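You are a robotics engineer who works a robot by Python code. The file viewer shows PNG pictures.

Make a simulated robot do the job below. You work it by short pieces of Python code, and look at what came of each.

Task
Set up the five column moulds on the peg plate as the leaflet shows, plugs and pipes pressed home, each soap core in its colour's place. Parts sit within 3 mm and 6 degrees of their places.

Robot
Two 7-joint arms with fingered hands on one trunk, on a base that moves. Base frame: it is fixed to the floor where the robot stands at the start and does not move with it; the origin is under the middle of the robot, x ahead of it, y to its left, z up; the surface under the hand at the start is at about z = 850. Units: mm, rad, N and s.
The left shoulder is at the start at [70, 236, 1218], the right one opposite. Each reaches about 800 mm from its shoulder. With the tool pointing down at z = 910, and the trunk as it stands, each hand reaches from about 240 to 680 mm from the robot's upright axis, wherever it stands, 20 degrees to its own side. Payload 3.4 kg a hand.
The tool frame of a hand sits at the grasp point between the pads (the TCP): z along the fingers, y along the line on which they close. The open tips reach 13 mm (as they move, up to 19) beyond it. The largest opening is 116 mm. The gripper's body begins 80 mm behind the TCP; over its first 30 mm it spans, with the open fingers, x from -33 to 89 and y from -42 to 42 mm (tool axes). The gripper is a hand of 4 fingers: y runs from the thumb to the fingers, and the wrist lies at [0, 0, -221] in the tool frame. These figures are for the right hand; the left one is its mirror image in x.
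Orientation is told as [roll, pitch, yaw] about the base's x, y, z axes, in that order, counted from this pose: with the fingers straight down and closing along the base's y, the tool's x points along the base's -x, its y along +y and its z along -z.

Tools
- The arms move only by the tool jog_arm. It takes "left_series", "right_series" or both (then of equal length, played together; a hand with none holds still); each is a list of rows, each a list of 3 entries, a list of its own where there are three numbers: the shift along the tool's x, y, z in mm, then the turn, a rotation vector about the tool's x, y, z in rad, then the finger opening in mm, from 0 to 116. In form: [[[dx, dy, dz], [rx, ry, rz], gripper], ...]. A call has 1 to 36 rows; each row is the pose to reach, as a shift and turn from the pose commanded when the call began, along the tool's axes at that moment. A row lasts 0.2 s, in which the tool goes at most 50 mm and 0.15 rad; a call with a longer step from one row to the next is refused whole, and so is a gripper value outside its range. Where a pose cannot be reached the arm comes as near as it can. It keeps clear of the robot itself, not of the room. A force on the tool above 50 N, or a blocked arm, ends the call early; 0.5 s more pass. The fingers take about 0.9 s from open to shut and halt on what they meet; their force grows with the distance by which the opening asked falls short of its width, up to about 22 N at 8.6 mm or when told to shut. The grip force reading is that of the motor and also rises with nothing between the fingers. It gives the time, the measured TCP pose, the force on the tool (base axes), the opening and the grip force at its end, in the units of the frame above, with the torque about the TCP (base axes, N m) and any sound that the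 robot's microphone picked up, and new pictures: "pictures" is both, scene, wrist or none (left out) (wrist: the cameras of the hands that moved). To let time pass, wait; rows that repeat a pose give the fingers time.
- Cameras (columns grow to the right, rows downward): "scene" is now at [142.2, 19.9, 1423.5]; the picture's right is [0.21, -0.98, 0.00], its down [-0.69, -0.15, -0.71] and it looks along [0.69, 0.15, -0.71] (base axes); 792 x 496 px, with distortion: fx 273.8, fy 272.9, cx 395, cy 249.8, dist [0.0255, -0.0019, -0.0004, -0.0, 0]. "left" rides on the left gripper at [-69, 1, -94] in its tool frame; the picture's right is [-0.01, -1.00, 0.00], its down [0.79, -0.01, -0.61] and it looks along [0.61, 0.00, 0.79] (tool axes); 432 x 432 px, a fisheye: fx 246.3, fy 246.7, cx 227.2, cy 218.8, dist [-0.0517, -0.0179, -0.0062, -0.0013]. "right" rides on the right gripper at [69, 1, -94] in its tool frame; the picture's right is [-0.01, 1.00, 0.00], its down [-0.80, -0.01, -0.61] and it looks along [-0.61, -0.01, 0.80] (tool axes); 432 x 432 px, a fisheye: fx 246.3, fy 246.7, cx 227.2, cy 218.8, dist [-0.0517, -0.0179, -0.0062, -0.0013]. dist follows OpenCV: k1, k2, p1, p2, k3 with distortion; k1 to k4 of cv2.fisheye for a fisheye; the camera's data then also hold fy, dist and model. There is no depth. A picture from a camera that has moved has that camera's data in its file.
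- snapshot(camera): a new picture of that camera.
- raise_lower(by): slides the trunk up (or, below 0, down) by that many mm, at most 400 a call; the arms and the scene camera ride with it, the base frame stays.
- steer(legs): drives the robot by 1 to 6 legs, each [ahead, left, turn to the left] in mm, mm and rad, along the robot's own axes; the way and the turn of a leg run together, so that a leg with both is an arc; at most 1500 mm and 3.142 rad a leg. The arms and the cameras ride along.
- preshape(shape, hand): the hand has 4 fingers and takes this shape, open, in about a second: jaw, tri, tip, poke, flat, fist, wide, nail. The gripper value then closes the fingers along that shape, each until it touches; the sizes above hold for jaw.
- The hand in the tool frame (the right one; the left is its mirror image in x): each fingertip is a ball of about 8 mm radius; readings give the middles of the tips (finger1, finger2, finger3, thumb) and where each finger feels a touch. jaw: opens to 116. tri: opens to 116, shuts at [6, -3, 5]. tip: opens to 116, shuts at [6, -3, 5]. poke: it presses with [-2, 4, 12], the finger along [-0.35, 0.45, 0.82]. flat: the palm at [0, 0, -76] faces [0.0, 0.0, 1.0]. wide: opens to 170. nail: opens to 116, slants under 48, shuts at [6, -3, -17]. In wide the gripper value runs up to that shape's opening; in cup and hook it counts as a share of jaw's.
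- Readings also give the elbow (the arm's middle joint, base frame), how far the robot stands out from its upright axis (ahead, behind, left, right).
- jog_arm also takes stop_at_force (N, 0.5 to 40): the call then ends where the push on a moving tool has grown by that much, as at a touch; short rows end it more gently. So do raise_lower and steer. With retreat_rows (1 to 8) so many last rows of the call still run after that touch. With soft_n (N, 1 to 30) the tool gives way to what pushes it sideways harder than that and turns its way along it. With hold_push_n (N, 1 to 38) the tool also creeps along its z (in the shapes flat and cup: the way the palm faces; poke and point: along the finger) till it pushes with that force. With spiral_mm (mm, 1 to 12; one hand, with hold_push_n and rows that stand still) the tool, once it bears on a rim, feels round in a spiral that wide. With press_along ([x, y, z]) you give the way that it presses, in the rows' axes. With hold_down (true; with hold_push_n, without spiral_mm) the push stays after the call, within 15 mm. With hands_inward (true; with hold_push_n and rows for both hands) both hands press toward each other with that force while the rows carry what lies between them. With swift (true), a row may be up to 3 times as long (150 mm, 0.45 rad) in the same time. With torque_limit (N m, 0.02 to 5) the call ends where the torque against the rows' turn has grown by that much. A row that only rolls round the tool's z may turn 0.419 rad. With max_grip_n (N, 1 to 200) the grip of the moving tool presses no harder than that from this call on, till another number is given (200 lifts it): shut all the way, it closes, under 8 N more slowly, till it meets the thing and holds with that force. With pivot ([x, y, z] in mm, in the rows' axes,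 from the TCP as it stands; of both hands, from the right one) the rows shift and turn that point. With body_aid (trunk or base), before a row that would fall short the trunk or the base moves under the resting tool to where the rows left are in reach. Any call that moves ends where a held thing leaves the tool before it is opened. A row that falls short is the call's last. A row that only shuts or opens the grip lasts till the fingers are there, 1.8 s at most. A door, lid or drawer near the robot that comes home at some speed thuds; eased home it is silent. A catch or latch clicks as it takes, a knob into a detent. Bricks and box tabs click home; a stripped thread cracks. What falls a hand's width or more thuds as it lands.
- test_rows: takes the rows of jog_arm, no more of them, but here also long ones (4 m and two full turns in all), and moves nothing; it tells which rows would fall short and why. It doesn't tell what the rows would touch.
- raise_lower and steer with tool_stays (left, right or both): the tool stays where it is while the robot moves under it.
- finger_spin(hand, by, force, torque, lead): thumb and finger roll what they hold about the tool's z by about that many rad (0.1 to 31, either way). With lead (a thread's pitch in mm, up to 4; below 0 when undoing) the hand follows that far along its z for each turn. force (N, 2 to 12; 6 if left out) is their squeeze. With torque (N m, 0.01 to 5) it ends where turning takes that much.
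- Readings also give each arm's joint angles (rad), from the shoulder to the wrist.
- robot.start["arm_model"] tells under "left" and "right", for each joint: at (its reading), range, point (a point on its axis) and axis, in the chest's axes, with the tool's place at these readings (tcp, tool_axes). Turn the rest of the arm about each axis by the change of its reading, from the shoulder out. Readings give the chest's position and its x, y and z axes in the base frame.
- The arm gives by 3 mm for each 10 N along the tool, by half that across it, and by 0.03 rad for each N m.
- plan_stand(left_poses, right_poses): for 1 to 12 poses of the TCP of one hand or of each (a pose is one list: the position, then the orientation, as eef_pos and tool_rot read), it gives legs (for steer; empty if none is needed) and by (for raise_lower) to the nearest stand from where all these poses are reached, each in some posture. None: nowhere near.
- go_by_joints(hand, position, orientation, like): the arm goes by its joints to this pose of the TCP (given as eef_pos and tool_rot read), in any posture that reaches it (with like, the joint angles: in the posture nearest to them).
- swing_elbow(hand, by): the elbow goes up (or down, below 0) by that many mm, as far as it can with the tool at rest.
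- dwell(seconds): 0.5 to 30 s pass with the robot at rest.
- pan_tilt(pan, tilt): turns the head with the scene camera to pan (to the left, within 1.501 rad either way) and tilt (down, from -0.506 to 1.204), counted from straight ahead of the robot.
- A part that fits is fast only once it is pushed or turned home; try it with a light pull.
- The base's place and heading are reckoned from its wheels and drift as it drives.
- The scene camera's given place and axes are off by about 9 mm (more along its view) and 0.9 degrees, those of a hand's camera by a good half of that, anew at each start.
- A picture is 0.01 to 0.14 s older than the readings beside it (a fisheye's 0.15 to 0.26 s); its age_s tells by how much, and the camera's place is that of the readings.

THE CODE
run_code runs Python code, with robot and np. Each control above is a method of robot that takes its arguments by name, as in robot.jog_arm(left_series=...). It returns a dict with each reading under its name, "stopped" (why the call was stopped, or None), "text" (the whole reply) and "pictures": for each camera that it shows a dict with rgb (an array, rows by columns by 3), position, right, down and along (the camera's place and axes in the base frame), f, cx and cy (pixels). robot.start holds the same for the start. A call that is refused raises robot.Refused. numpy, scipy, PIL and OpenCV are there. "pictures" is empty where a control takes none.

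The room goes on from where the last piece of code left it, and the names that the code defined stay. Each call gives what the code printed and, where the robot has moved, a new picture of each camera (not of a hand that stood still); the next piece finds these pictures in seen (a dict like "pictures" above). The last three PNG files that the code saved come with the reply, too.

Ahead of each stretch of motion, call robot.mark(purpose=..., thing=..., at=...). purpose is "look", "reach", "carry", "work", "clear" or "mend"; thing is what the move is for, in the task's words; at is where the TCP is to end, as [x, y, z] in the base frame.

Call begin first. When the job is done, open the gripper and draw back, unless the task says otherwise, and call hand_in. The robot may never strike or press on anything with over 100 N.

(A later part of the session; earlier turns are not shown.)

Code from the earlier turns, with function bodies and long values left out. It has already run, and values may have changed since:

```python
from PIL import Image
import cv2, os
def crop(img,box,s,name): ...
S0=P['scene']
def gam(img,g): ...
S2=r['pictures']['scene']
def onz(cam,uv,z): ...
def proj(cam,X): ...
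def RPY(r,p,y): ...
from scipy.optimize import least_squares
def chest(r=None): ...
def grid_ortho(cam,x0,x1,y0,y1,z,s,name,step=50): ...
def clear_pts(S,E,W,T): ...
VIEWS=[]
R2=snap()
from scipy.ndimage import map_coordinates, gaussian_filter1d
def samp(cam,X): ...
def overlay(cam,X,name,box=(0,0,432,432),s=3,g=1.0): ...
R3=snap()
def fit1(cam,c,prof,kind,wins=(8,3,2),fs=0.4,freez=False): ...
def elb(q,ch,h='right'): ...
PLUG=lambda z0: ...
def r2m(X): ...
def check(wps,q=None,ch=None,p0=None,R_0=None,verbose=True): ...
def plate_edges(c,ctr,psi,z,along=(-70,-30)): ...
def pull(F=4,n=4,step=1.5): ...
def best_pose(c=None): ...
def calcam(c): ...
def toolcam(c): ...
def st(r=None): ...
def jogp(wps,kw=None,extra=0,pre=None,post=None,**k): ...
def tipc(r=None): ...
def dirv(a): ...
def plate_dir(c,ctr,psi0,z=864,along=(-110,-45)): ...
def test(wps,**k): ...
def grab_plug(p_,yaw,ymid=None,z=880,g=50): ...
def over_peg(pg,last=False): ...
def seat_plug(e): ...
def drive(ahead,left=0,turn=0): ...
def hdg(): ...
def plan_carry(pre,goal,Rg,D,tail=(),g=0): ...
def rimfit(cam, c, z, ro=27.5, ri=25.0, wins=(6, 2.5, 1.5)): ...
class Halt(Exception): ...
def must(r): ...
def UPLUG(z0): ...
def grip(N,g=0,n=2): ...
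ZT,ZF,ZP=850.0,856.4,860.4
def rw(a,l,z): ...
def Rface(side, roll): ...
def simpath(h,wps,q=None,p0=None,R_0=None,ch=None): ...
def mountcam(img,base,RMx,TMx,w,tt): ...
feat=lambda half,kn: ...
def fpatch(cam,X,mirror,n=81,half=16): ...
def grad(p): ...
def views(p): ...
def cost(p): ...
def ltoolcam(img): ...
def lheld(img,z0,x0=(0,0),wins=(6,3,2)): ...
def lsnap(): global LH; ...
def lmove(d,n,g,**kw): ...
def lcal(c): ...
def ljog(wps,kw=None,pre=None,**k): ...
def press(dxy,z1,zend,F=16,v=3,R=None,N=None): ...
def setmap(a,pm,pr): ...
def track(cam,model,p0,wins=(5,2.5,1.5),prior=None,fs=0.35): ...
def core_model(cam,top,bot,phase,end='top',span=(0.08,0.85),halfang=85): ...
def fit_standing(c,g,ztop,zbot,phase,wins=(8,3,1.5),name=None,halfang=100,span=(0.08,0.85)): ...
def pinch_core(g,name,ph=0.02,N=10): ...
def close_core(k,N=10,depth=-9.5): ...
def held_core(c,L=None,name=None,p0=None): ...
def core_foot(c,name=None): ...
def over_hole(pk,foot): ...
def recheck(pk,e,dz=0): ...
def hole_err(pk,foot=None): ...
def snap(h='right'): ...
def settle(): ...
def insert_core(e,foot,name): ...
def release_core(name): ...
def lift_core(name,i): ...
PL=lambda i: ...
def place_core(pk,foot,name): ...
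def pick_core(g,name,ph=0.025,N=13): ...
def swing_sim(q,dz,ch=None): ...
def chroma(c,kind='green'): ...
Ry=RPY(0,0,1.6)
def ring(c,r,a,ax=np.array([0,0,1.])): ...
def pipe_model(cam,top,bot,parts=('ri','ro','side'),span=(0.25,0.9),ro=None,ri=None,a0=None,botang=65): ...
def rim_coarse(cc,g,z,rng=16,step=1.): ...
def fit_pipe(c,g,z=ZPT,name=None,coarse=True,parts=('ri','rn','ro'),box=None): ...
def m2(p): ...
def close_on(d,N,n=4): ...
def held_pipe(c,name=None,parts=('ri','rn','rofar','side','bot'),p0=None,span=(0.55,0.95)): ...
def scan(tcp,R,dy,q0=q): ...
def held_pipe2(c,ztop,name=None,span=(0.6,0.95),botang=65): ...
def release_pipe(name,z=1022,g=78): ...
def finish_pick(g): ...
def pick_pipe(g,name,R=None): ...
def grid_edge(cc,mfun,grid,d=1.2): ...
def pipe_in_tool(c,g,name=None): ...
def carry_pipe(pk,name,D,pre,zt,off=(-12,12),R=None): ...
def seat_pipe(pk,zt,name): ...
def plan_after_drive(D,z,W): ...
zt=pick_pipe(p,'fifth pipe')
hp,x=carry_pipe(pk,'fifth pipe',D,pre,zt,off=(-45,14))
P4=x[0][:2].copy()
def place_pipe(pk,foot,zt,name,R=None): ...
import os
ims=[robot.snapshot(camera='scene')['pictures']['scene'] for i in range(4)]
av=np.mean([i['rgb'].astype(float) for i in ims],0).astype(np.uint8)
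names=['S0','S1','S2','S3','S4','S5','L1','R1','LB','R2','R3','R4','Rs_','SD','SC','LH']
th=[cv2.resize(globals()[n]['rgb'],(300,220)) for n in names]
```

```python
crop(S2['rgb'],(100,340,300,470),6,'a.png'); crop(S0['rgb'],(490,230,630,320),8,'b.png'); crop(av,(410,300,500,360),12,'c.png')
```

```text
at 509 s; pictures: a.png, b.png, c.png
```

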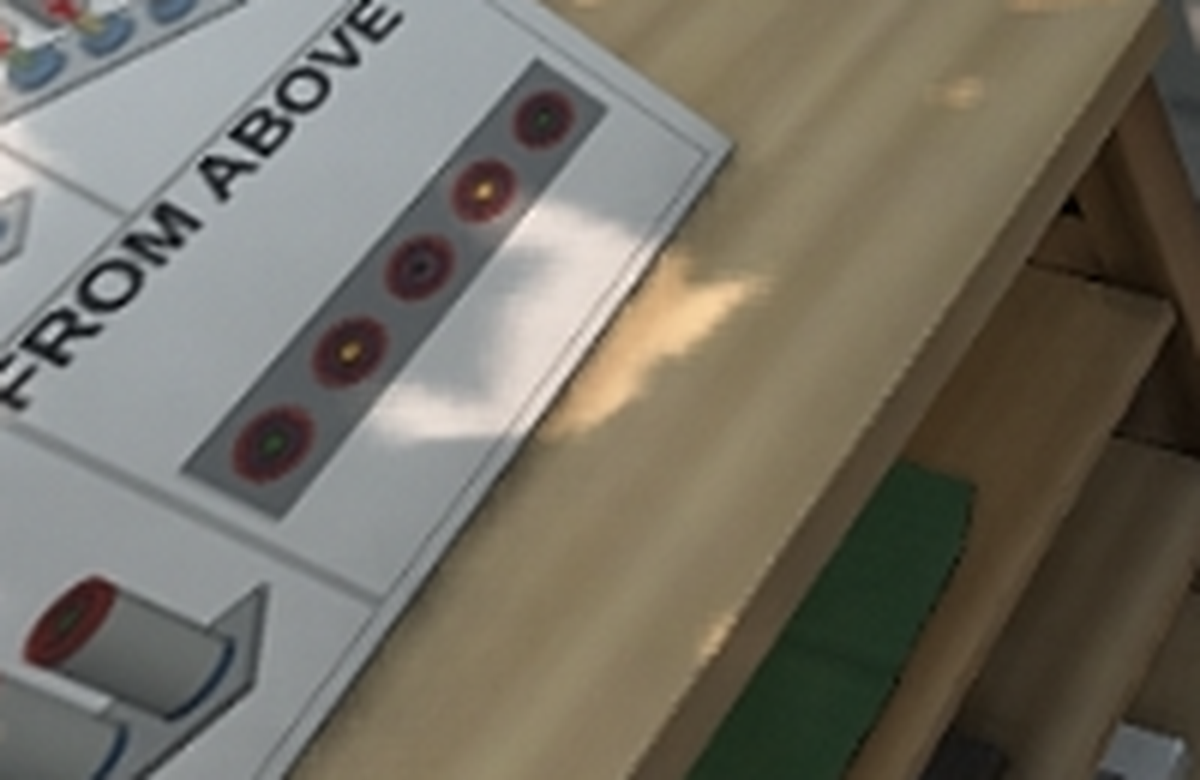

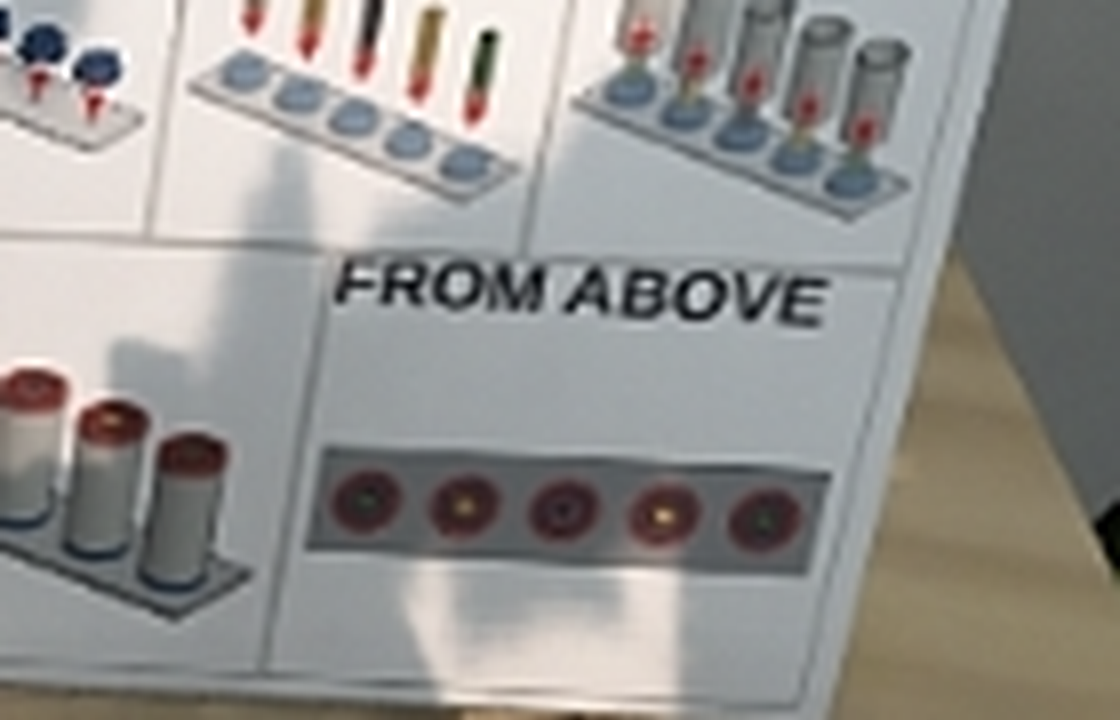

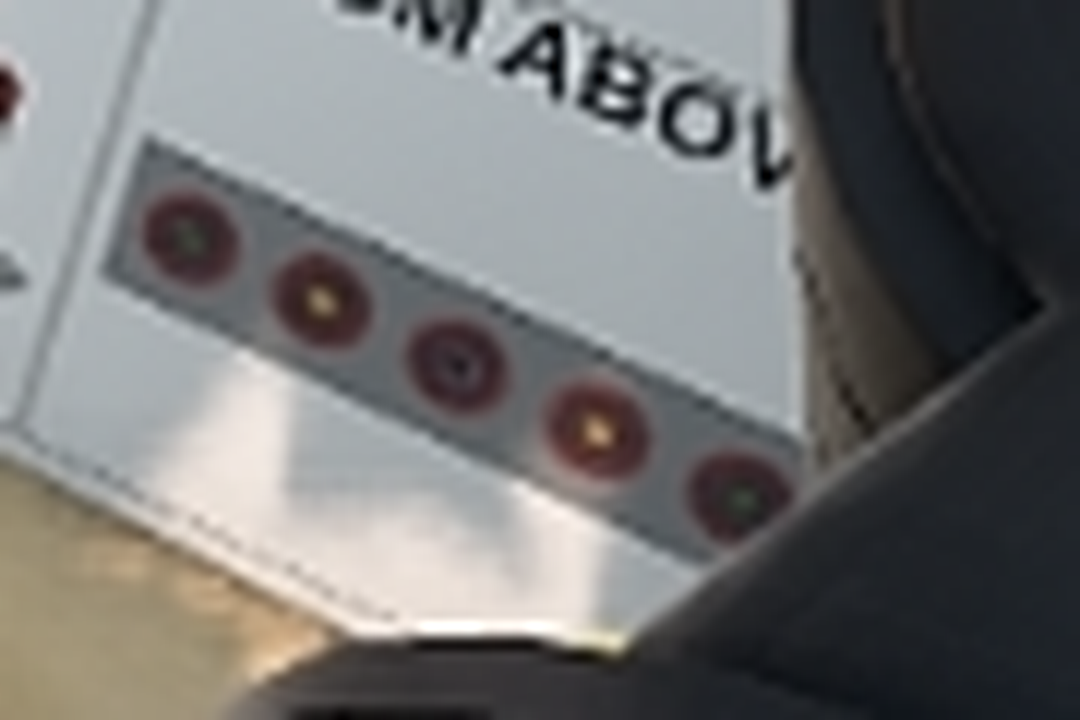

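```python
def rect(im,org,s,cs):
    src=np.float32([[org[0]+(u+0.5)/s-0.5,org[1]+(v+0.5)/s-0.5] for u,v in cs]); dst=np.float32([[0,0],[0,200],[1000,200],[1000,0]])
    return cv2.warpPerspective(im,cv2.getPerspectiveTransform(src,dst),(1000,200),flags=cv2.INTER_LANCZOS4).astype(float)
out=[]
for im,org,s,cs_ in [(S2['rgb'],(100,340),6,[(182,468),(278,521),(607,106),(538,58)]),(S0['rgb'],(490,230),8,[(325,447),(305,549),(810,575),(833,471)])]:
    w=rect(im,org,s,cs_); red=(w[...,0]-w[...,2])/(w.sum(-1)+30); pats=[]
    for k in range(5):
        cx=105+k*197; sub=red[:,max(cx-90,0):cx+90]; m=(sub>0.03).astype(np.uint8); m=cv2.morphologyEx(m,cv2.MORPH_CLOSE,np.ones((61,61),np.uint8))
        cn=max(cv2.findContours(m,cv2.RETR_EXTERNAL,cv2.CHAIN_APPROX_NONE)[0],key=len); M=cv2.moments(cn); ux,uy=M['m10']/M['m00']+max(cx-90,0),M['m01']/M['m00']; x0,y0,ww,hh=cv2.boundingRect(cn)
        a=np.radians(np.arange(0,360,5)); hs=[]
        for fr_ in (0.45,0.55,0.65):
            v=map_coordinates(w[...,0]/ (w[...,0][int(uy)-50:int(uy)+50,int(ux)-50:int(ux)+50].mean()),[uy-fr_*hh/2*np.sin(a),ux+fr_*ww/2*np.cos(a)],order=1); h=(v*np.exp(3j*a)).mean(); hs.append((round(abs(h),3),round(np.degrees(np.angle(h))/3)))
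        print(k,round(ux),round(uy),ww,hh,hs); pats.append(cv2.getRectSubPix(w.astype(np.float32),(170,170),(ux,uy)))
    out.append(np.hstack(pats+[np.mean(pats,0)]))
Image.fromarray(np.clip((np.vstack(out)-20)*2.2,0,255).astype(np.uint8)).save('a.png')
```

```text
0 101 101 180 131 [(np.float64(0.023), 14), (np.float64(0.038), 2), (np.float64(0.05), 1)]
1 294 101 180 132 [(np.float64(0.016), 10), (np.float64(0.019), -3), (np.float64(0.009), -10)]
2 491 101 180 134 [(np.float64(0.024), 10), (np.float64(0.034), 1), (np.float64(0.04), 3)]
3 687 113 180 168 [(np.float64(0.025), 2), (np.float64(0.019), 16), (np.float64(0.02), 18)]
4 889 103 180 132 [(np.float64(0.011), 14), (np.float64(0.015), 12), (np.float64(0.028), 0)]
0 103 102 180 129 [(np.float64(0.012), 31), (np.float64(0.021), 2), (np.float64(0.028), -2)]
1 299 109 180 158 [(np.float64(0.031), 6), (np.float64(0.024), 18), (np.float64(0.013), 21)]
2 496 101 180 129 [(np.float64(0.012), 9), (np.float64(0.013), -10), (np.float64(0.02), -6)]
3 690 113 180 169 [(np.float64(0.004), -50), (np.float64(0.012), 50), (np.float64(0.017), 42)]
4 889 100 180 124 [(np.float64(0.009), -20), (np.float64(0.021), 10), (np.float64(0.04), 12)]
at 509 s; pictures: a.png
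```

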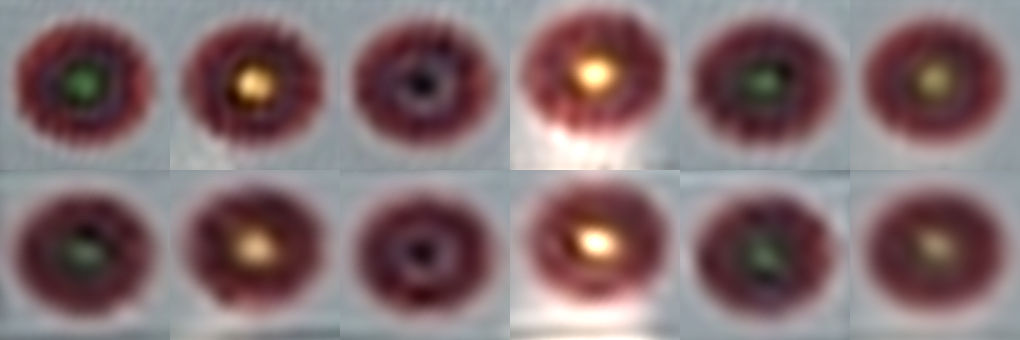

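```python
crop(gam(R3['rgb'],0.7),(170,260,300,370),7,'a.png'); crop(gam(R2['rgb'],0.7),(185,205,280,285),9,'b.png')
idx=[i for i,v in enumerate(VIEWS) if abs(v['tcp'][0]-539.5)<3 and abs(v['tcp'][2]-934)<3]; print(idx); crop(gam(VIEWS[idx[-1]]['rgb'],0.7),(35,55,135,160),8,'c.png')
```

```text
[179, 180, 181]
at 509 s; pictures: a.png, b.png, c.png
```

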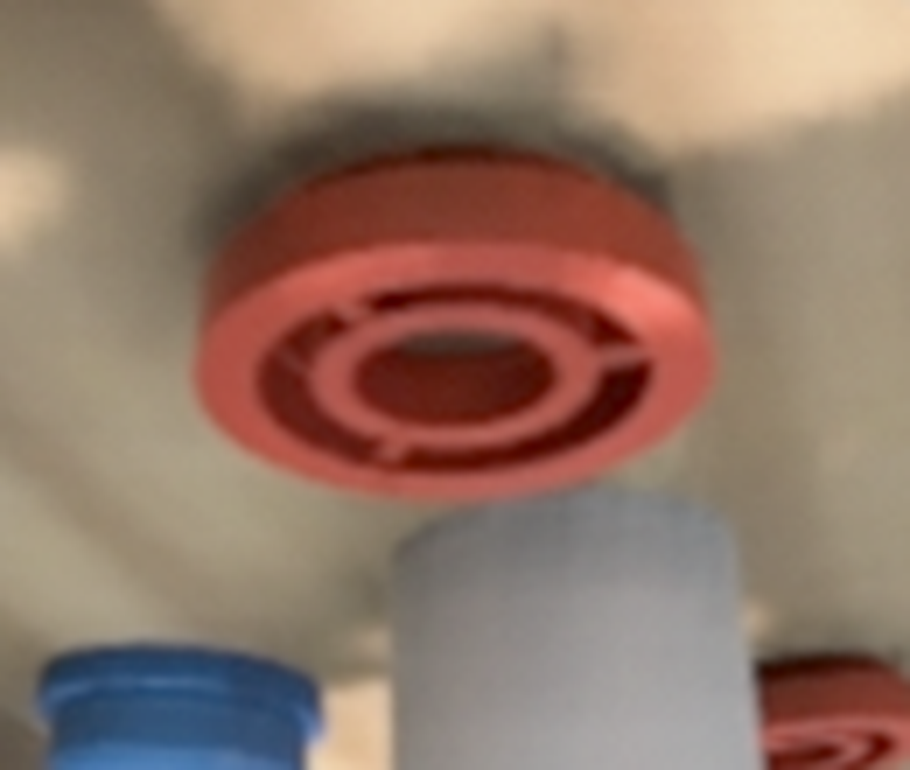

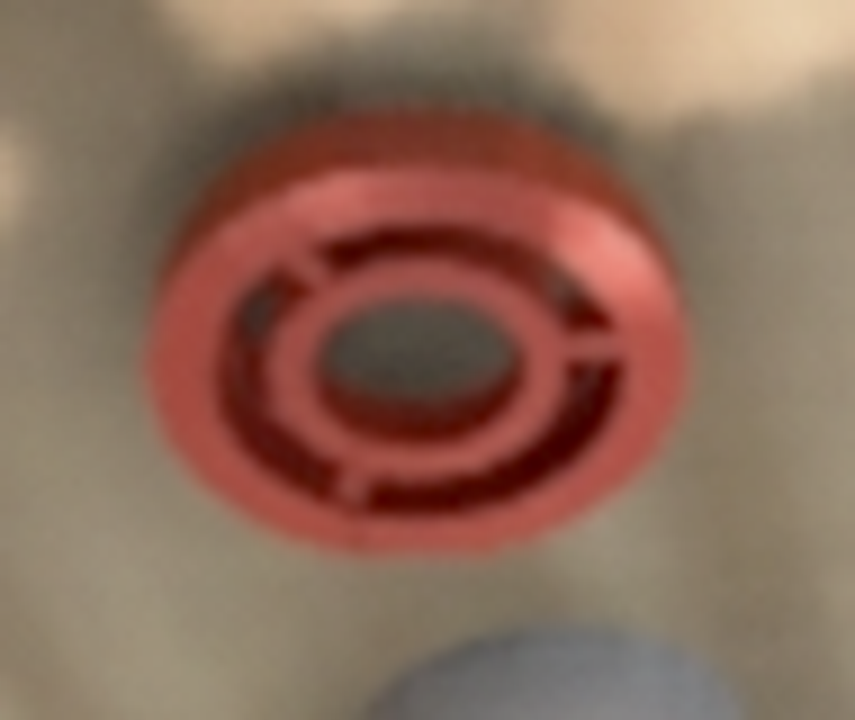

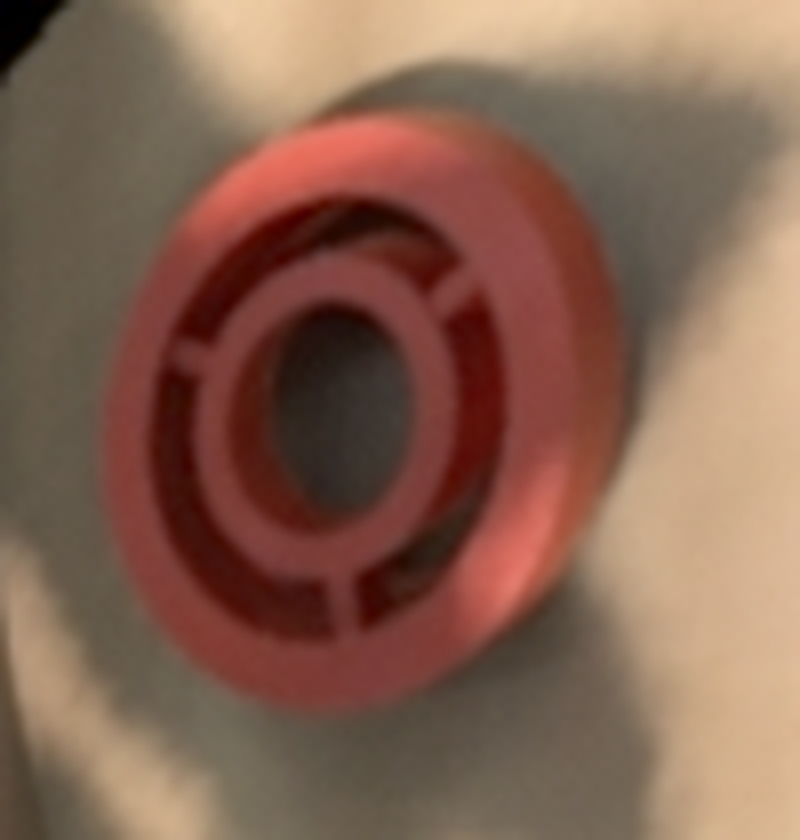

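```python
CP=dict(R=28.9,r2=21.8,r3=16.2,r4=11.5,h=13.5,hh=10.)
def cap_model(cam,c,cp=None,parts=('far','r2','r3','r4','skirt'),a0=None,ax=np.array([0,0,1.]),skang=50):
    cp=cp or CP; c=np.array(c,float); d=cam['position']-c; a0=np.arctan2(d[1],d[0]) if a0 is None else a0
    X=[];T=[]
    def add(cz,r,a): q=ring(c-ax*cz,r,a0+np.radians(a),ax); X.append(q[0]); T.append(q[1])
    if 'far' in parts: add(0,cp['R'],np.arange(100,261,8))
    if 'farfar' in parts: add(0,cp['R'],np.arange(150,211,6))
    if 'near' in parts: add(0,cp['R'],np.arange(-56,57,8))
    for k in ('r2','r3','r4'):
        if k in parts: add(0,cp[k],np.arange(0,360,12))
    if 'skirt' in parts: add(cp['h'],cp['R'],np.linspace(-skang,skang,15))
    if 'hub' in parts: add(cp['hh'],cp['r4'],np.arange(140,221,10))
    return np.vstack(X),np.vstack(T)
def edges(cam,X,Tn,w):
    im=cam['rgb'].astype(float); uv=proj(cam,X); T=proj(cam,X+0.1*Tn)-uv; T/=np.linalg.norm(T,axis=1,keepdims=True); Nn=np.c_[T[:,1],-T[:,0]]
    s=np.arange(-w-1.6,w+1.61,0.1); Q=uv[:,None]+s[None,:,None]*Nn[:,None]
    v=np.stack([map_coordinates(im[...,k],[Q[...,1],Q[...,0]],order=1,mode='nearest') for k in range(3)],-1)
    g=np.linalg.norm(gaussian_filter1d(v,7,axis=1,order=1),axis=2)[:,16:-16]; k=g.argmax(1); ok=(k>0)&(k<g.shape[1]-1)
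    return uv+s[16:-16][k][:,None]*Nn,Nn,ok*1.
def mtrack(cams,model,p0,wins=(2,1.5,1.2),prior=None):
    p=np.array(p0,float)
    for w in wins:
        E=[edges(c,*model(c,p,i),w) for i,c in enumerate(cams)]
        def f(q):
            e=np.concatenate([((proj(c,model(c,q,i)[0])-a[0])*a[1]).sum(1)*a[2] for i,(c,a) in enumerate(zip(cams,E))]); return e if prior is None else np.r_[e,prior(q)]
        s=least_squares(f,p,loss='cauchy',f_scale=0.35); p=s.x
    return p,round(float(np.median(np.abs(s.fun))),2),round(float(np.mean(np.concatenate([a[2] for a in E]))),2)
def cap_coarse(cc,g,z,rng=20,step=1.):
    a=np.radians(np.arange(0,360,10)); gx=np.arange(-rng,rng+.1,step); G=np.stack(np.meshgrid(gx,gx,indexing='ij'),-1).reshape(-1,2)+np.array(g[:2])
    def L(r):
        X=np.stack([G[:,0,None]+r*np.cos(a),G[:,1,None]+r*np.sin(a),np.full((len(G),len(a)),z)],-1); v=samp(cc,X); return (v[...,0]-v[...,1]).mean(1)
    s=L(25.4)+L(13.9)-L(19)-0.5*L(9)-0.5*L(32); return G[s.argmax()]
def cap_sets(ids,g):
    cams=[calcam(VIEWS[i]) for i in ids]; g=cap_coarse(cams[-1],g,875.5); print(g)
    a0=[np.arctan2(*(c['position'][:2]-g)[::-1]) for c in cams]
    def mod(c,p,i): return cap_model(c,p[:3],dict(R=p[3],r2=p[4],r3=p[5],r4=p[6],h=p[7],hh=p[8]),('far','r2','r3','r4','skirt','hub'),a0[i])
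    p,e,fr=mtrack(cams,mod,[g[0],g[1],875.5,28.9,21.8,16.2,11.5,13.5,10],prior=lambda q:np.r_[(q[7]-13.5)*0.05,(q[8]-10)*0.05]); print(p,e,fr); return cams,mod,p
for i,v in enumerate(VIEWS):
    if i>135 and v['tcp'][0]<600: print(i,v['tcp'])
```

```text
144 [ 571.1  348.4 1007.8]
145 [ 571.   348.9 1007.6]
146 [580.3 348.5 933.6]
147 [580.3 348.3 933.5]
148 [581.3 348.5 934.1]
177 [ 535.5  570.5 1009.7]
178 [ 535.3  570.5 1009.1]
179 [538.4 568.2 935.4]
180 [538.9 568.6 935.7]
181 [539.  570.4 934.2]
at 509 s; pictures: none, as the robot has not moved
```

```python
cams,mod,p1=cap_sets([178,180],onz(calcam(VIEWS[180]),np.array([[77,107.]]),875.5)[0][:2]); overlay(cams[1],mod(cams[1],p1,1)[0],'a.png',(35,55,135,160),8,0.7)
cams,mod,p2=cap_sets([145,147],onz(calcam(VIEWS[147]),np.array([[249,22.]]),875.5)[0][:2]); overlay(cams[0],mod(cams[0],p2,0)[0],'b.png',(190,0,275,70),9,0.7)
cams,mod,p3=cap_sets([178],onz(calcam(VIEWS[178]),np.array([[114,90.]]),875.5)[0][:2]); overlay(cams[0],mod(cams[0],p3,0)[0],'c.png',(75,50,155,130),9,0.7)
```

```text
[645.66 524.89]
[645.95 524.85 875.65  28.86  21.57  15.67  11.27   7.88   7.69] 0.11 0.96
[569.83 256.  ]
[568.8  254.3  868.74  29.98  22.64  16.4   11.82   3.96   0.36] 0.2 0.94
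[644.91 524.56]
[608.43 519.06 954.11  18.77  14.02  10.22   7.31  13.05  10.55] 0.11 0.87
at 509 s; pictures: a.png, b.png, c.png
```

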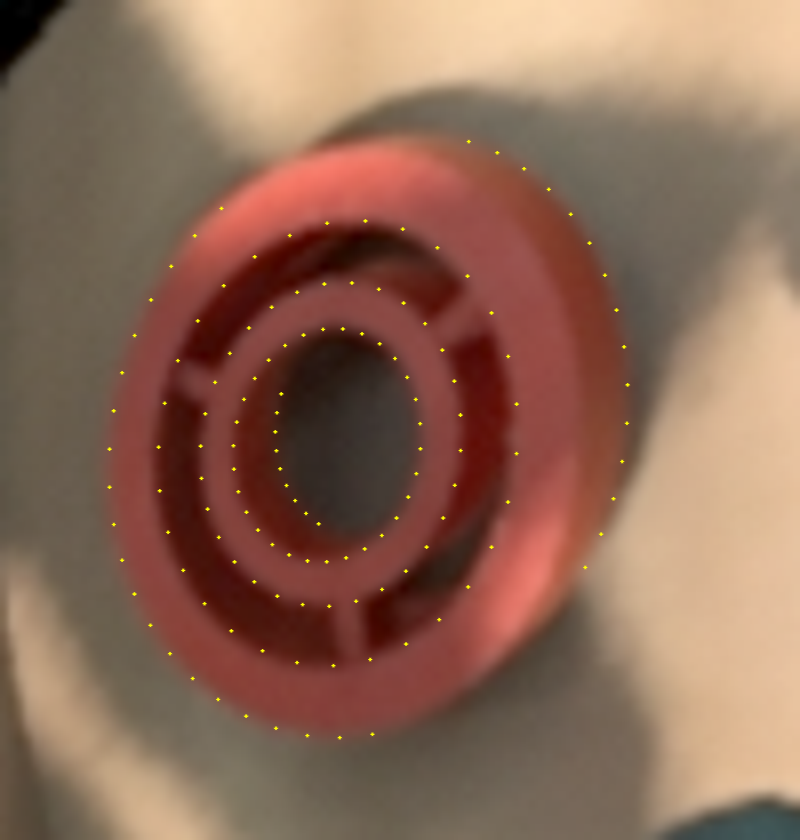

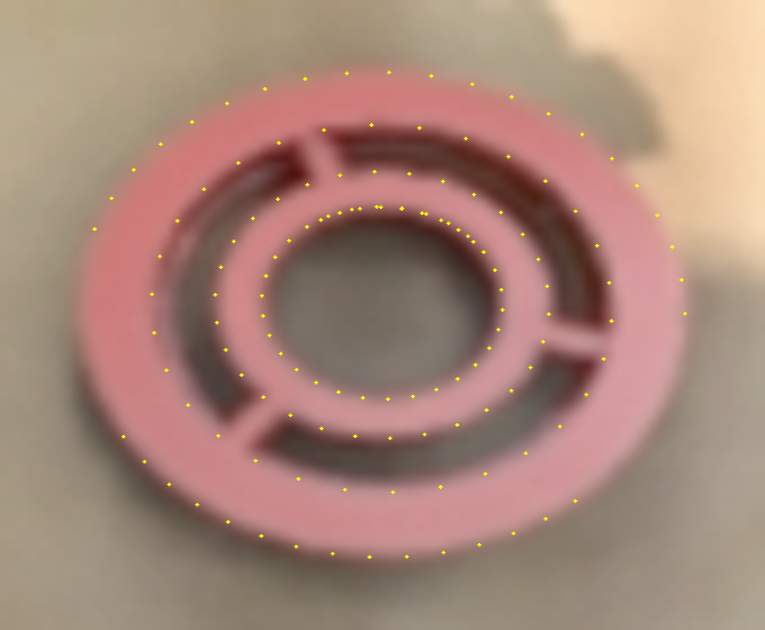

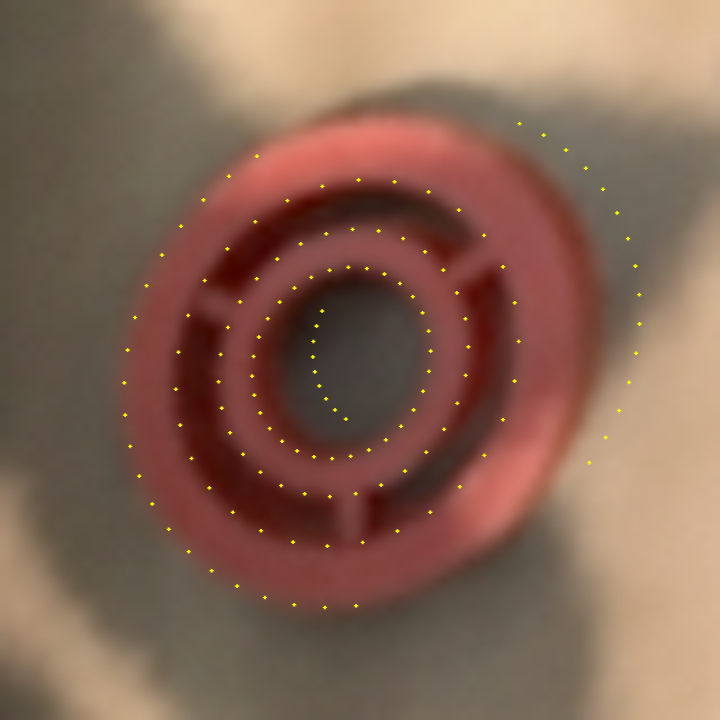

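```python
for nm in ('R1','R2','R3','R4','R5'): print(nm,globals()[nm]['tcp'],globals()[nm].get('age_s'))
c2,c3=calcam(R2),calcam(R3)
g2=onz(c2,np.array([[185+420/9,205+365/9]]),875)[0]; g3=onz(c3,np.array([[170+455/7,260+372/7]]),875)[0]; print(g2,g3)
print(fit1(c2,onz(c2,np.array([[228,143.]]),880)[0][:2],PLUG(ZF),'blue',wins=(8,4,2),freez=True)[0], fit1(c3,onz(c3,np.array([[230,205.]]),880)[0][:2],PLUG(ZF),'blue',wins=(8,4,2),freez=True)[0])
def single(cam,g,R=29.,name=None,box=None,sp=False):
    g=cap_coarse(cam,g,875,rng=8,step=0.5); a0=np.arctan2(*(cam['position'][:2]-g)[::-1])
    def mod(c,p,i): 
        X,T=cap_model(c,p[:3],dict(R=R,r2=p[3],r3=p[4],r4=p[5],h=p[6],hh=p[7]),('far','near','r2','r3','r4','skirt','hub'),a0)
        if sp:
            q=ring(np.r_[p[:2],p[2]-p[8]],24.4,a0+np.radians(np.arange(-20,21,5))); X=np.r_[X,q[0]]; T=np.r_[T,q[1]]
        return X,T
    p,e,fr=mtrack([cam],mod,[g[0],g[1],875,21.7,15.7,11.3,8.3,8]+[14.]*sp,wins=(1.6,1.3,1.1)); print(p,e,fr)
    if name: overlay(cam,mod(cam,p,0)[0],name,box,7,0.7)
single(c2,g2[:2],name='a.png',box=(185,205,280,285)); single(c3,g3[:2],name='b.png',box=(170,260,300,370),sp=True)
```

```text
R1 [ 519.7  170.7 1123.6] 0.188
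R2 [526.4 166.7 953. ] 0.183
R3 [527.  162.9 880.4] 0.182
R4 [525.4 163.9 878.2] 0.196
R5 [837.4  14.6 943.2] 0.182
[552.08 259.69 875.  ] [552.27 258.83 875.  ]
[526.85 168.31  -1.09] [527.37 169.5   -1.33]
[553.76 263.32 872.01  21.89  16.01  11.4    9.18   7.8 ] 0.2 1.0
[ 554.37  265.04  872.54   21.99   15.97   11.41    9.64 1079.89   16.23] 0.29 0.96
at 509 s; pictures: a.png, b.png
```

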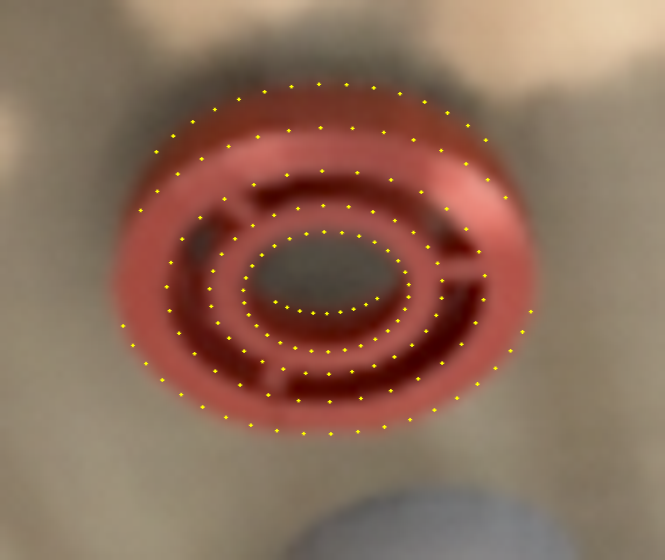

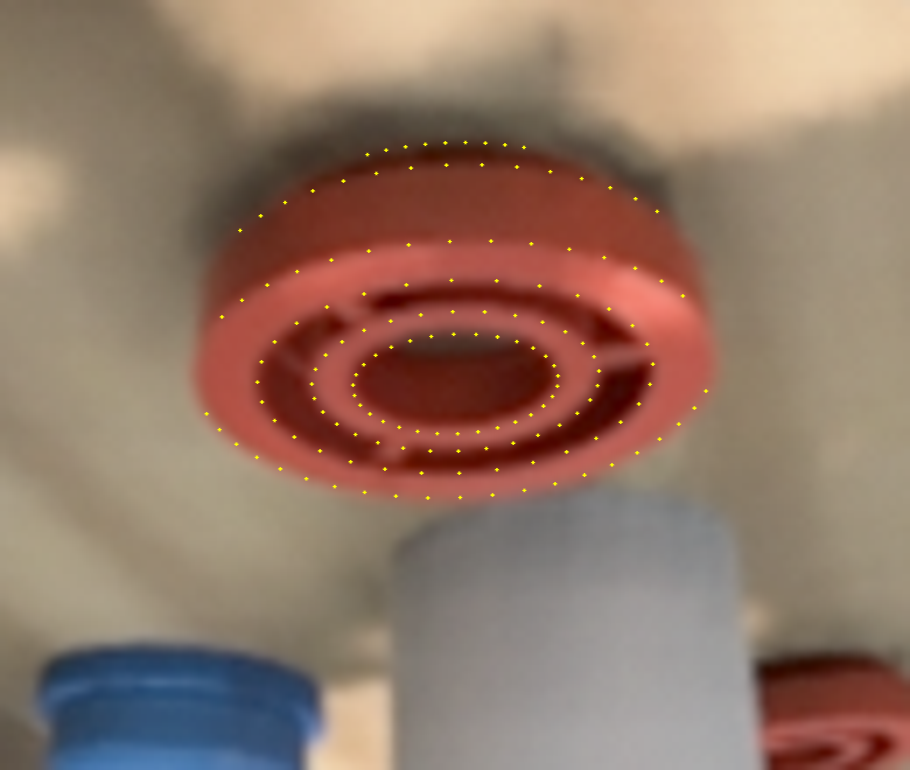

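```python
CP=dict(R=29.,r2=21.9,r3=15.95,r4=11.4,h=9.3,hh=7.9); ZK=ZF+16.2
def spokes(cam,c):
    a=np.radians(np.arange(0,360,2.)); v=0
    for r in (18.,19.,20.):
        X=np.c_[c[0]+r*np.cos(a),c[1]+r*np.sin(a),np.full(len(a),c[2])]; s=samp(cam,X); v=v+s[...,0]-0.6*s[...,1]
    v=v-gaussian_filter1d(v,8,mode='wrap'); w=np.sort(v.reshape(3,60),0); w=gaussian_filter1d(w[0]+w[1]+0.5*w[2],1,mode='wrap'); k=w.argmax()
    return np.radians(2.*k), round(float(w.max()/w.std()),1)
def fit_cap(cam,g,z=None,rng=20,parts=('far','r2','r3','r4'),name=None,zprior=0.5):
    z=ZK if z is None else z
    g=cap_coarse(cam,g,z,rng=rng,step=1. if rng>8 else 0.5); a0=np.arctan2(*(cam['position'][:2]-g)[::-1])
    mod=lambda c,p,i: cap_model(c,(p[0],p[1],z+p[2]),CP,parts,a0)
    p,e,fr=mtrack([cam],mod,[g[0],g[1],0],wins=(2,1.4,1.2),prior=lambda q:np.r_[q[2]*zprior]); c=np.r_[p[:2],z+p[2]]; sp=spokes(cam,c)
    if name:
        X=cap_model(cam,c,CP,tuple(parts)+('skirt',),a0)[0]; X=np.r_[X,[c+r*np.r_[dirv(sp[0]+k*2*np.pi/3),0] for k in range(3) for r in (17.5,19,20.5)]]
        uv=proj(cam,X); b=np.clip(np.r_[uv.min(0)-8,uv.max(0)+8].astype(int),0,431); overlay(cam,X,name,tuple(b),int(max(3,min(9,600/(b[2]-b[0])))),0.7)
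    return c,e,fr,sp
for i,g in [(178,(645,524)),(180,(645,524)),(178,(570,440)),(145,(569,255)),(147,(569,255)),(145,(660,165))]:
    try: c,e,fr,sp=fit_cap(calcam(VIEWS[i]),g); print(i,c,e,fr,np.degrees(sp[0]),sp[1])
    except Exception as ex: print(i,ex)
sc=ims[0]; sc=dict(sc); sc['rgb']=av
for uv in [(260,203),(255,225),(292,246),(330,243)]: print(onz(sc,np.array([uv],float),ZK)[0])
for i,v in enumerate(VIEWS):
    if i>150: print(i,np.round(v['tcp']),end='; ')
```

```text
178 [647.11 525.13 873.25] 0.19 0.99 88.0 3.3
180 [647.4  525.07 873.76] 0.2 1.0 88.0 2.8
178 [560.72 434.91 872.53] 0.09 0.72 104.0 2.5
145 [568.74 255.01 874.21] 0.1 0.98 50.0 3.5
147 [569.58 255.62 875.09] 0.18 0.88 48.00000000000001 3.6
145 [666.48 146.27 872.44] 0.21 0.65 10.0 1.3
[649.27 518.23 872.6 ]
[564.02 426.64 872.6 ]
[569.34 248.76 872.6 ]
[646.85 163.08 872.6 ]
151 [ 857.  -62. 1084.]; 152 [ 857.  -62. 1084.]; 153 [855. -58. 970.]; 154 [855. -58. 970.]; 155 [854. -62. 945.]; 156 [854. -62. 945.]; 157 [ 853.  -60. 1022.]; 158 [ 845.  254. 1010.]; 159 [ 843.  365. 1009.]; 160 [ 843.  363. 1008.]; 161 [843. 362. 936.]; 162 [843. 362. 936.]; 163 [842. 362. 936.]; 164 [ 852.   65. 1087.]; 165 [ 856. -132. 1088.]; 166 [ 856. -132. 1087.]; 167 [ 868. -147.  973.]; 168 [ 868. -147.  973.]; 169 [ 869. -147.  948.]; 170 [ 870. -147.  948.]; 171 [ 870. -146.  970.]; 172 [ 870. -146.  970.]; 173 [ 868. -147.  948.]; 174 [ 869. -147.  948.]; 175 [ 870. -144. 1032.]; 176 [ 864.   83. 1033.]; 177 [ 536.  570. 1010.]; 178 [ 535.  570. 1009.]; 179 [538. 568. 935.]; 180 [539. 569. 936.]; 181 [539. 570. 934.]; 182 [ 850.  100. 1085.]; 183 [ 857. -220. 1085.]; 184 [ 858. -220. 1083.]; 185 [ 880. -232.  972.]; 186 [ 880. -231.  972.]; 187 [ 880. -231.  945.]; 188 [ 880. -231.  946.]; 189 [ 880. -230. 1024.];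 190 [ 853.   60. 1016.]; 191 [ 847.  450. 1014.]; 192 [ 848.  451. 1014.]; 193 [851. 439. 936.]; 194 [851. 439. 936.]; 195 [850. 440. 935.]; 196 [ 850.  174. 1086.]; 197 [ 859. -304. 1087.]; 198 [ 859. -304. 1087.]; 199 [ 896. -323.  972.]; 200 [ 896. -323.  972.]; 201 [ 896. -323.  946.]; 202 [ 896. -323.  946.]; 203 [ 894. -323. 1024.]; 204 [ 822.   18. 1017.]; 205 [ 817.  501. 1018.]; 206 [ 816.  502. 1017.]; 207 [822. 516. 936.]; 208 [822. 516. 936.]; 209 [822. 516. 936.]; 210 [ 853.  182. 1084.]; 211 [ 858. -384. 1084.]; 212 [ 858. -383. 1084.]; 213 [ 906. -412.  972.]; 214 [ 906. -412.  972.]; 215 [ 908. -414.  948.]; 216 [ 908. -414.  948.];
at 509 s; pictures: none, as the robot has not moved
```

```python
def seen_in(g):
    out=[]
    for i,v in enumerate(VIEWS):
        if i<100: continue
        cc=calcam(v); P=np.r_[g,ZK]; d=P-cc['position']
        if d@cc['along']<=0: continue
        uv=proj(cc,P[None])[0]
        if np.linalg.norm(uv-216)<195 and uv[1]<330 and np.linalg.norm(d)<330: 
            try:
                c,e,fr,sp=fit_cap(cc,g)
                if fr>0.85 and sp[1]>2.6: print(i,np.round(uv),c,e,fr,round(np.degrees(sp[0])),sp[1])
            except Exception as ex: pass
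for g in [(850,196),(650,165),(565,440)]: print(g); seen_in(np.array(g,float))
```

```text
(850, 196)
114 [91. 95.] [854.79 195.36 872.83] 0.16 1.0 86 3.0
115 [91. 94.] [854.64 194.09 872.97] 0.19 1.0 86 3.1
116 [ 68. 109.] [853.12 194.36 872.47] 0.2 0.99 86 3.1
117 [ 69. 109.] [853.17 194.21 872.44] 0.19 0.99 86 3.1
118 [ 69. 109.] [853.25 194.14 872.26] 0.19 0.99 86 3.1
119 [94. 99.] [854.84 193.57 873.84] 0.11 1.0 86 3.0
130 [ 97. 105.] [854.13 194.32 872.77] 0.1 0.99 86 2.9
158 [220.  67.] [855.66 195.42 874.01] 0.1 1.0 86 3.5
176 [235. 209.] [855.92 192.7  873.77] 0.1 1.0 84 2.8
190 [228. 233.] [856.07 191.24 874.23] 0.19 1.0 84 3.0
(650, 165)
(565, 440)
at 509 s; pictures: none, as the robot has not moved
```

```python
grid_ortho(calcam(VIEWS[158]),780,940,90,280,864,4,'a.png',step=20)
grid_ortho(calcam(VIEWS[114]),560,780,90,300,864,3.5,'b.png',step=20)
grid_ortho(sc,470,920,60,620,864,1.6,'c.png',step=50); print(VIEWS[114]['tcp'],VIEWS[158]['tcp'])
```

```text
[ 736.8  292.5 1016.6] [ 844.7  254.2 1009.8]
at 509 s; pictures: a.png, b.png, c.png
```

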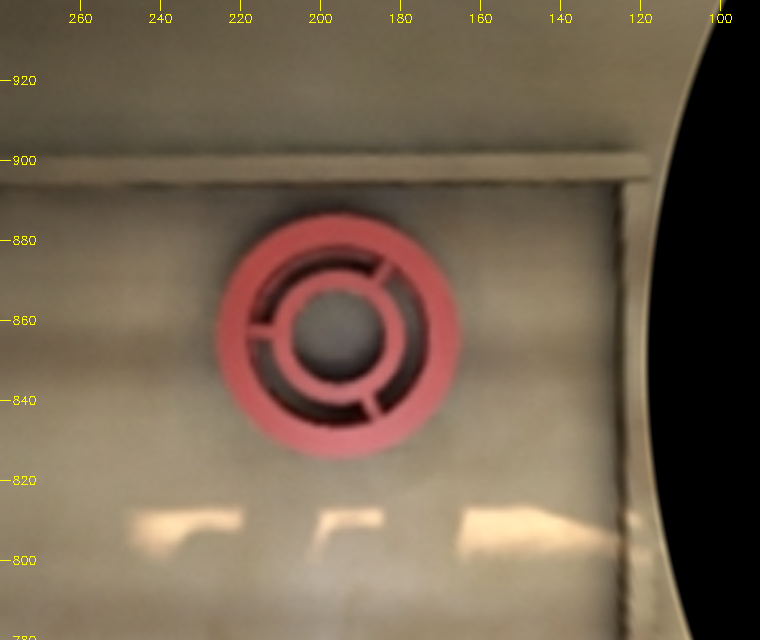

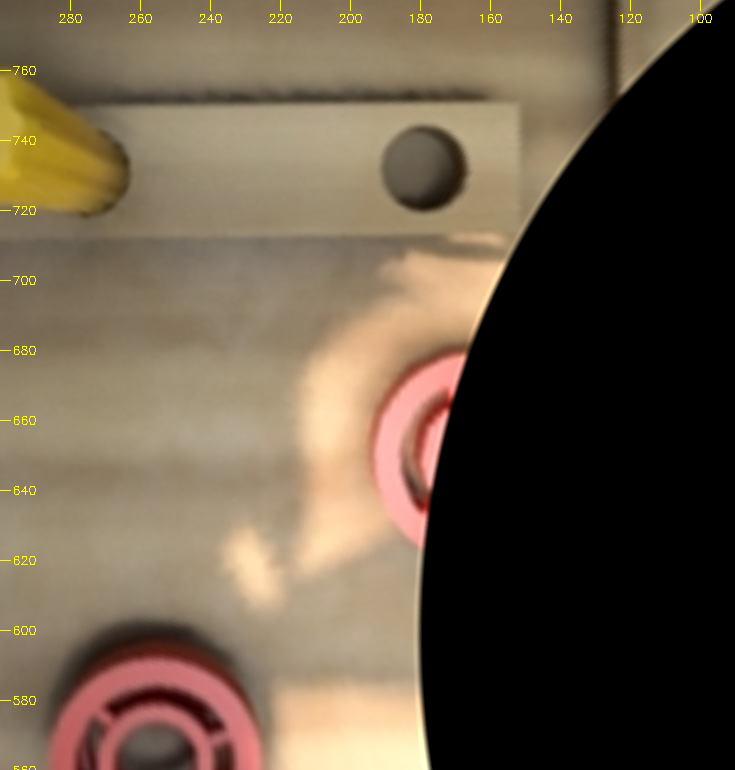

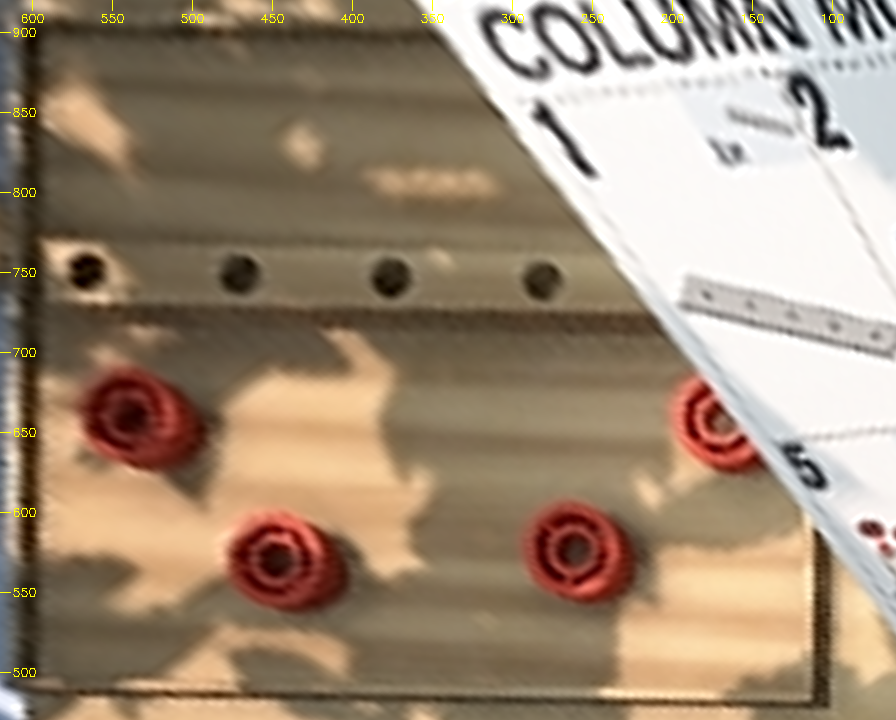

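```python
t,Rt=best_pose(); K1=np.array([857.,186.]); yk=2.98; Rk=RPY(0,0,yk); D=340; ZG=872.3
W0=[((t[0],t[1],1024),Rt,78),((t[0]-25,t[1]+25,1034),Rt,70)]
q1=check(W0,verbose=False); c_,C_=chest(); sh=np.r_[D*hdg(),0]; print(c_+sh)
wl=[999,999]
for s in np.linspace(0,1,12): wl=np.minimum(wl,clear_pts(*[r2m(v) for v in elb(q1,(c_+s*sh,C_))]))
print('drive',wl)
W1=[((860,50,1030),RPY(0,0,2.2),66),((K1[0],K1[1]-10,960),Rk,62),((K1[0],K1[1],930),Rk,62)]
q2=check(W1+[((K1[0],K1[1],ZG),Rk,62)],q=q1,ch=(c_+sh,C_),p0=np.array(W0[-1][0])+sh,R_0=Rt,verbose=True)
q3=check([((K1[0],K1[1],920),Rk,0),((855,60,1035),RPY(0,0,2.4),0),((852,-45,1035),RPY(0,0,2.18),0),((852,-75,1020),None,0),((852,-75,995),None,0)],q=q2,ch=(c_+sh,C_),p0=np.r_[K1,ZG],R_0=Rk,verbose=True)
```

```text
worst leaflet/shelf/limit/reach/hand [142.    80.     0.21 487.24 139.94] end E [ 642. -556. 1336.] phi 66 [ 1.17  2.36 -1.6   1.54 -1.27  1.27  0.68]
[ 192.21 -120.7  1270.1 ]
drive [135  65]
[ 874.   -9. 1032.] E [ 653. -203. 1332.] phi 68 [134, 78] 169 [ 1.17  2.3  -1.56  1.58 -1.3   1.28  0.55]
[ 863.   35. 1031.] E [ 666. -184. 1326.] phi 70 [126, 73] 170 [ 1.17  2.21 -1.51  1.6  -1.34  1.3   0.39]
[ 859.   79. 1014.] E [ 682. -156. 1314.] phi 71 [114, 71] 187 [ 1.17  2.08 -1.51  1.56 -1.37  1.29  0.21]
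[858. 123. 989.] E [ 696. -119. 1298.] phi 71 [100, 76] 213 [ 1.17  1.93 -1.52  1.46 -1.39  1.26 -0.01]
[857. 167. 964.] E [ 703.  -79. 1280.] phi 71 [86, 88] 241 [ 1.17  1.77 -1.54  1.34 -1.41  1.24 -0.25]
[857. 186. 899.] E [ 704.  -39. 1258.] phi 63 [68, 108] 273 [ 1.11  1.6  -1.65  1.17 -1.33  1.08 -0.33]
[857. 186. 872.] E [ 702.  -26. 1249.] phi 59 [59, 117] 285 [ 1.07  1.54 -1.7   1.11 -1.27  1.01 -0.36]
worst leaflet/shelf/limit/reach/hand [ 59.    67.     0.21 521.15 169.07] end E [ 702.  -26. 1249.] phi 59 [ 1.07  1.54 -1.7   1.11 -1.27  1.01 -0.36]
[857. 171. 933.] E [ 704.  -66. 1273.] phi 67 [80, 94] 253 [ 1.15  1.71 -1.61  1.29 -1.38  1.15 -0.24]
[856. 114. 985.] E [ 694. -126. 1300.] phi 70 [103, 75] 211 [ 1.17  1.96 -1.54  1.49 -1.39  1.24 -0.01]
[ 855.   56. 1031.] E [ 670. -177. 1323.] phi 71 [123, 71] 173 [ 1.17  2.18 -1.49  1.62 -1.36  1.32  0.17]
[ 853.  -19. 1035.] E [ 638. -221. 1335.] phi 69 [139, 83] 154 [ 1.19  2.38 -1.57  1.7  -1.33  1.29  0.19]
[ 852.  -75. 1003.] E [ 621. -244. 1329.] phi 66 [117, 105] 158 [ 1.24  2.47 -1.72  1.7  -1.35  1.2   0.12]
[852. -75. 995.] E [ 622. -243. 1326.] phi 66 [113, 106] 161 [ 1.25  2.47 -1.74  1.69 -1.35  1.18  0.12]
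worst leaflet/shelf/limit/reach/hand [ 63.    70.     0.09 517.68 149.93] end E [ 622. -243. 1326.] phi 66 [ 1.25  2.47 -1.74  1.69 -1.35  1.18  0.12]
at 509 s; pictures: none, as the robot has not moved
```

```python
release_pipe('fifth pipe',z=1024); V_rel=VIEWS[-1]
robot.mark(purpose="reach", thing='first cap', at=[float(K1[0]),float(K1[1]),ZG])
must(jogp(W0[1:],v=30)); must(drive(D)); V_row=VIEWS[-1]; must(jogp(W1,v=35,w=0.14,blend=20)); settle(); st()
c1_=fit_cap(calcam(VIEWS[-1]),K1,name='a.png'); print(c1_)
Image.fromarray(np.hstack([gam(V_rel['rgb'],0.7),gam(V_row['rgb'],0.7)])).save('b.png')
```

```text
tcp [ 889.59  -54.75 1033.94] rpy [0.001, 0.005, 1.589] F [-0.8, -0.2, 1.2] w 69.3 ff 0.0 stop None heard None
  q [1.159, 2.361, -1.602, 1.531, -1.255, 1.267, 0.653] E [642.1, -219.5, 1338.5] chest z 1268.0 base [193.4, -124.2, 1.56] {}
tcp [857.32 182.73 929.49] rpy [0.004, 0.002, 2.979] F [-0.6, 0.0, 0.2] w 63.2 ff 0.1 stop None heard None
  q [1.066, 1.667, -1.517, 1.269, -1.384, 1.161, -0.286] E [707.5, -60.4, 1269.6] chest z 1268.2 base [193.4, -124.2, 1.56] {'right_mean force': [0.18, 0.11, -0.01]}
(array([868.45, 175.72, 873.61]), 0.19, 0.98, (np.float64(1.4660765716752369), 3.7))
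at 518 s; pictures: scene, right, left, a.png, b.png
```

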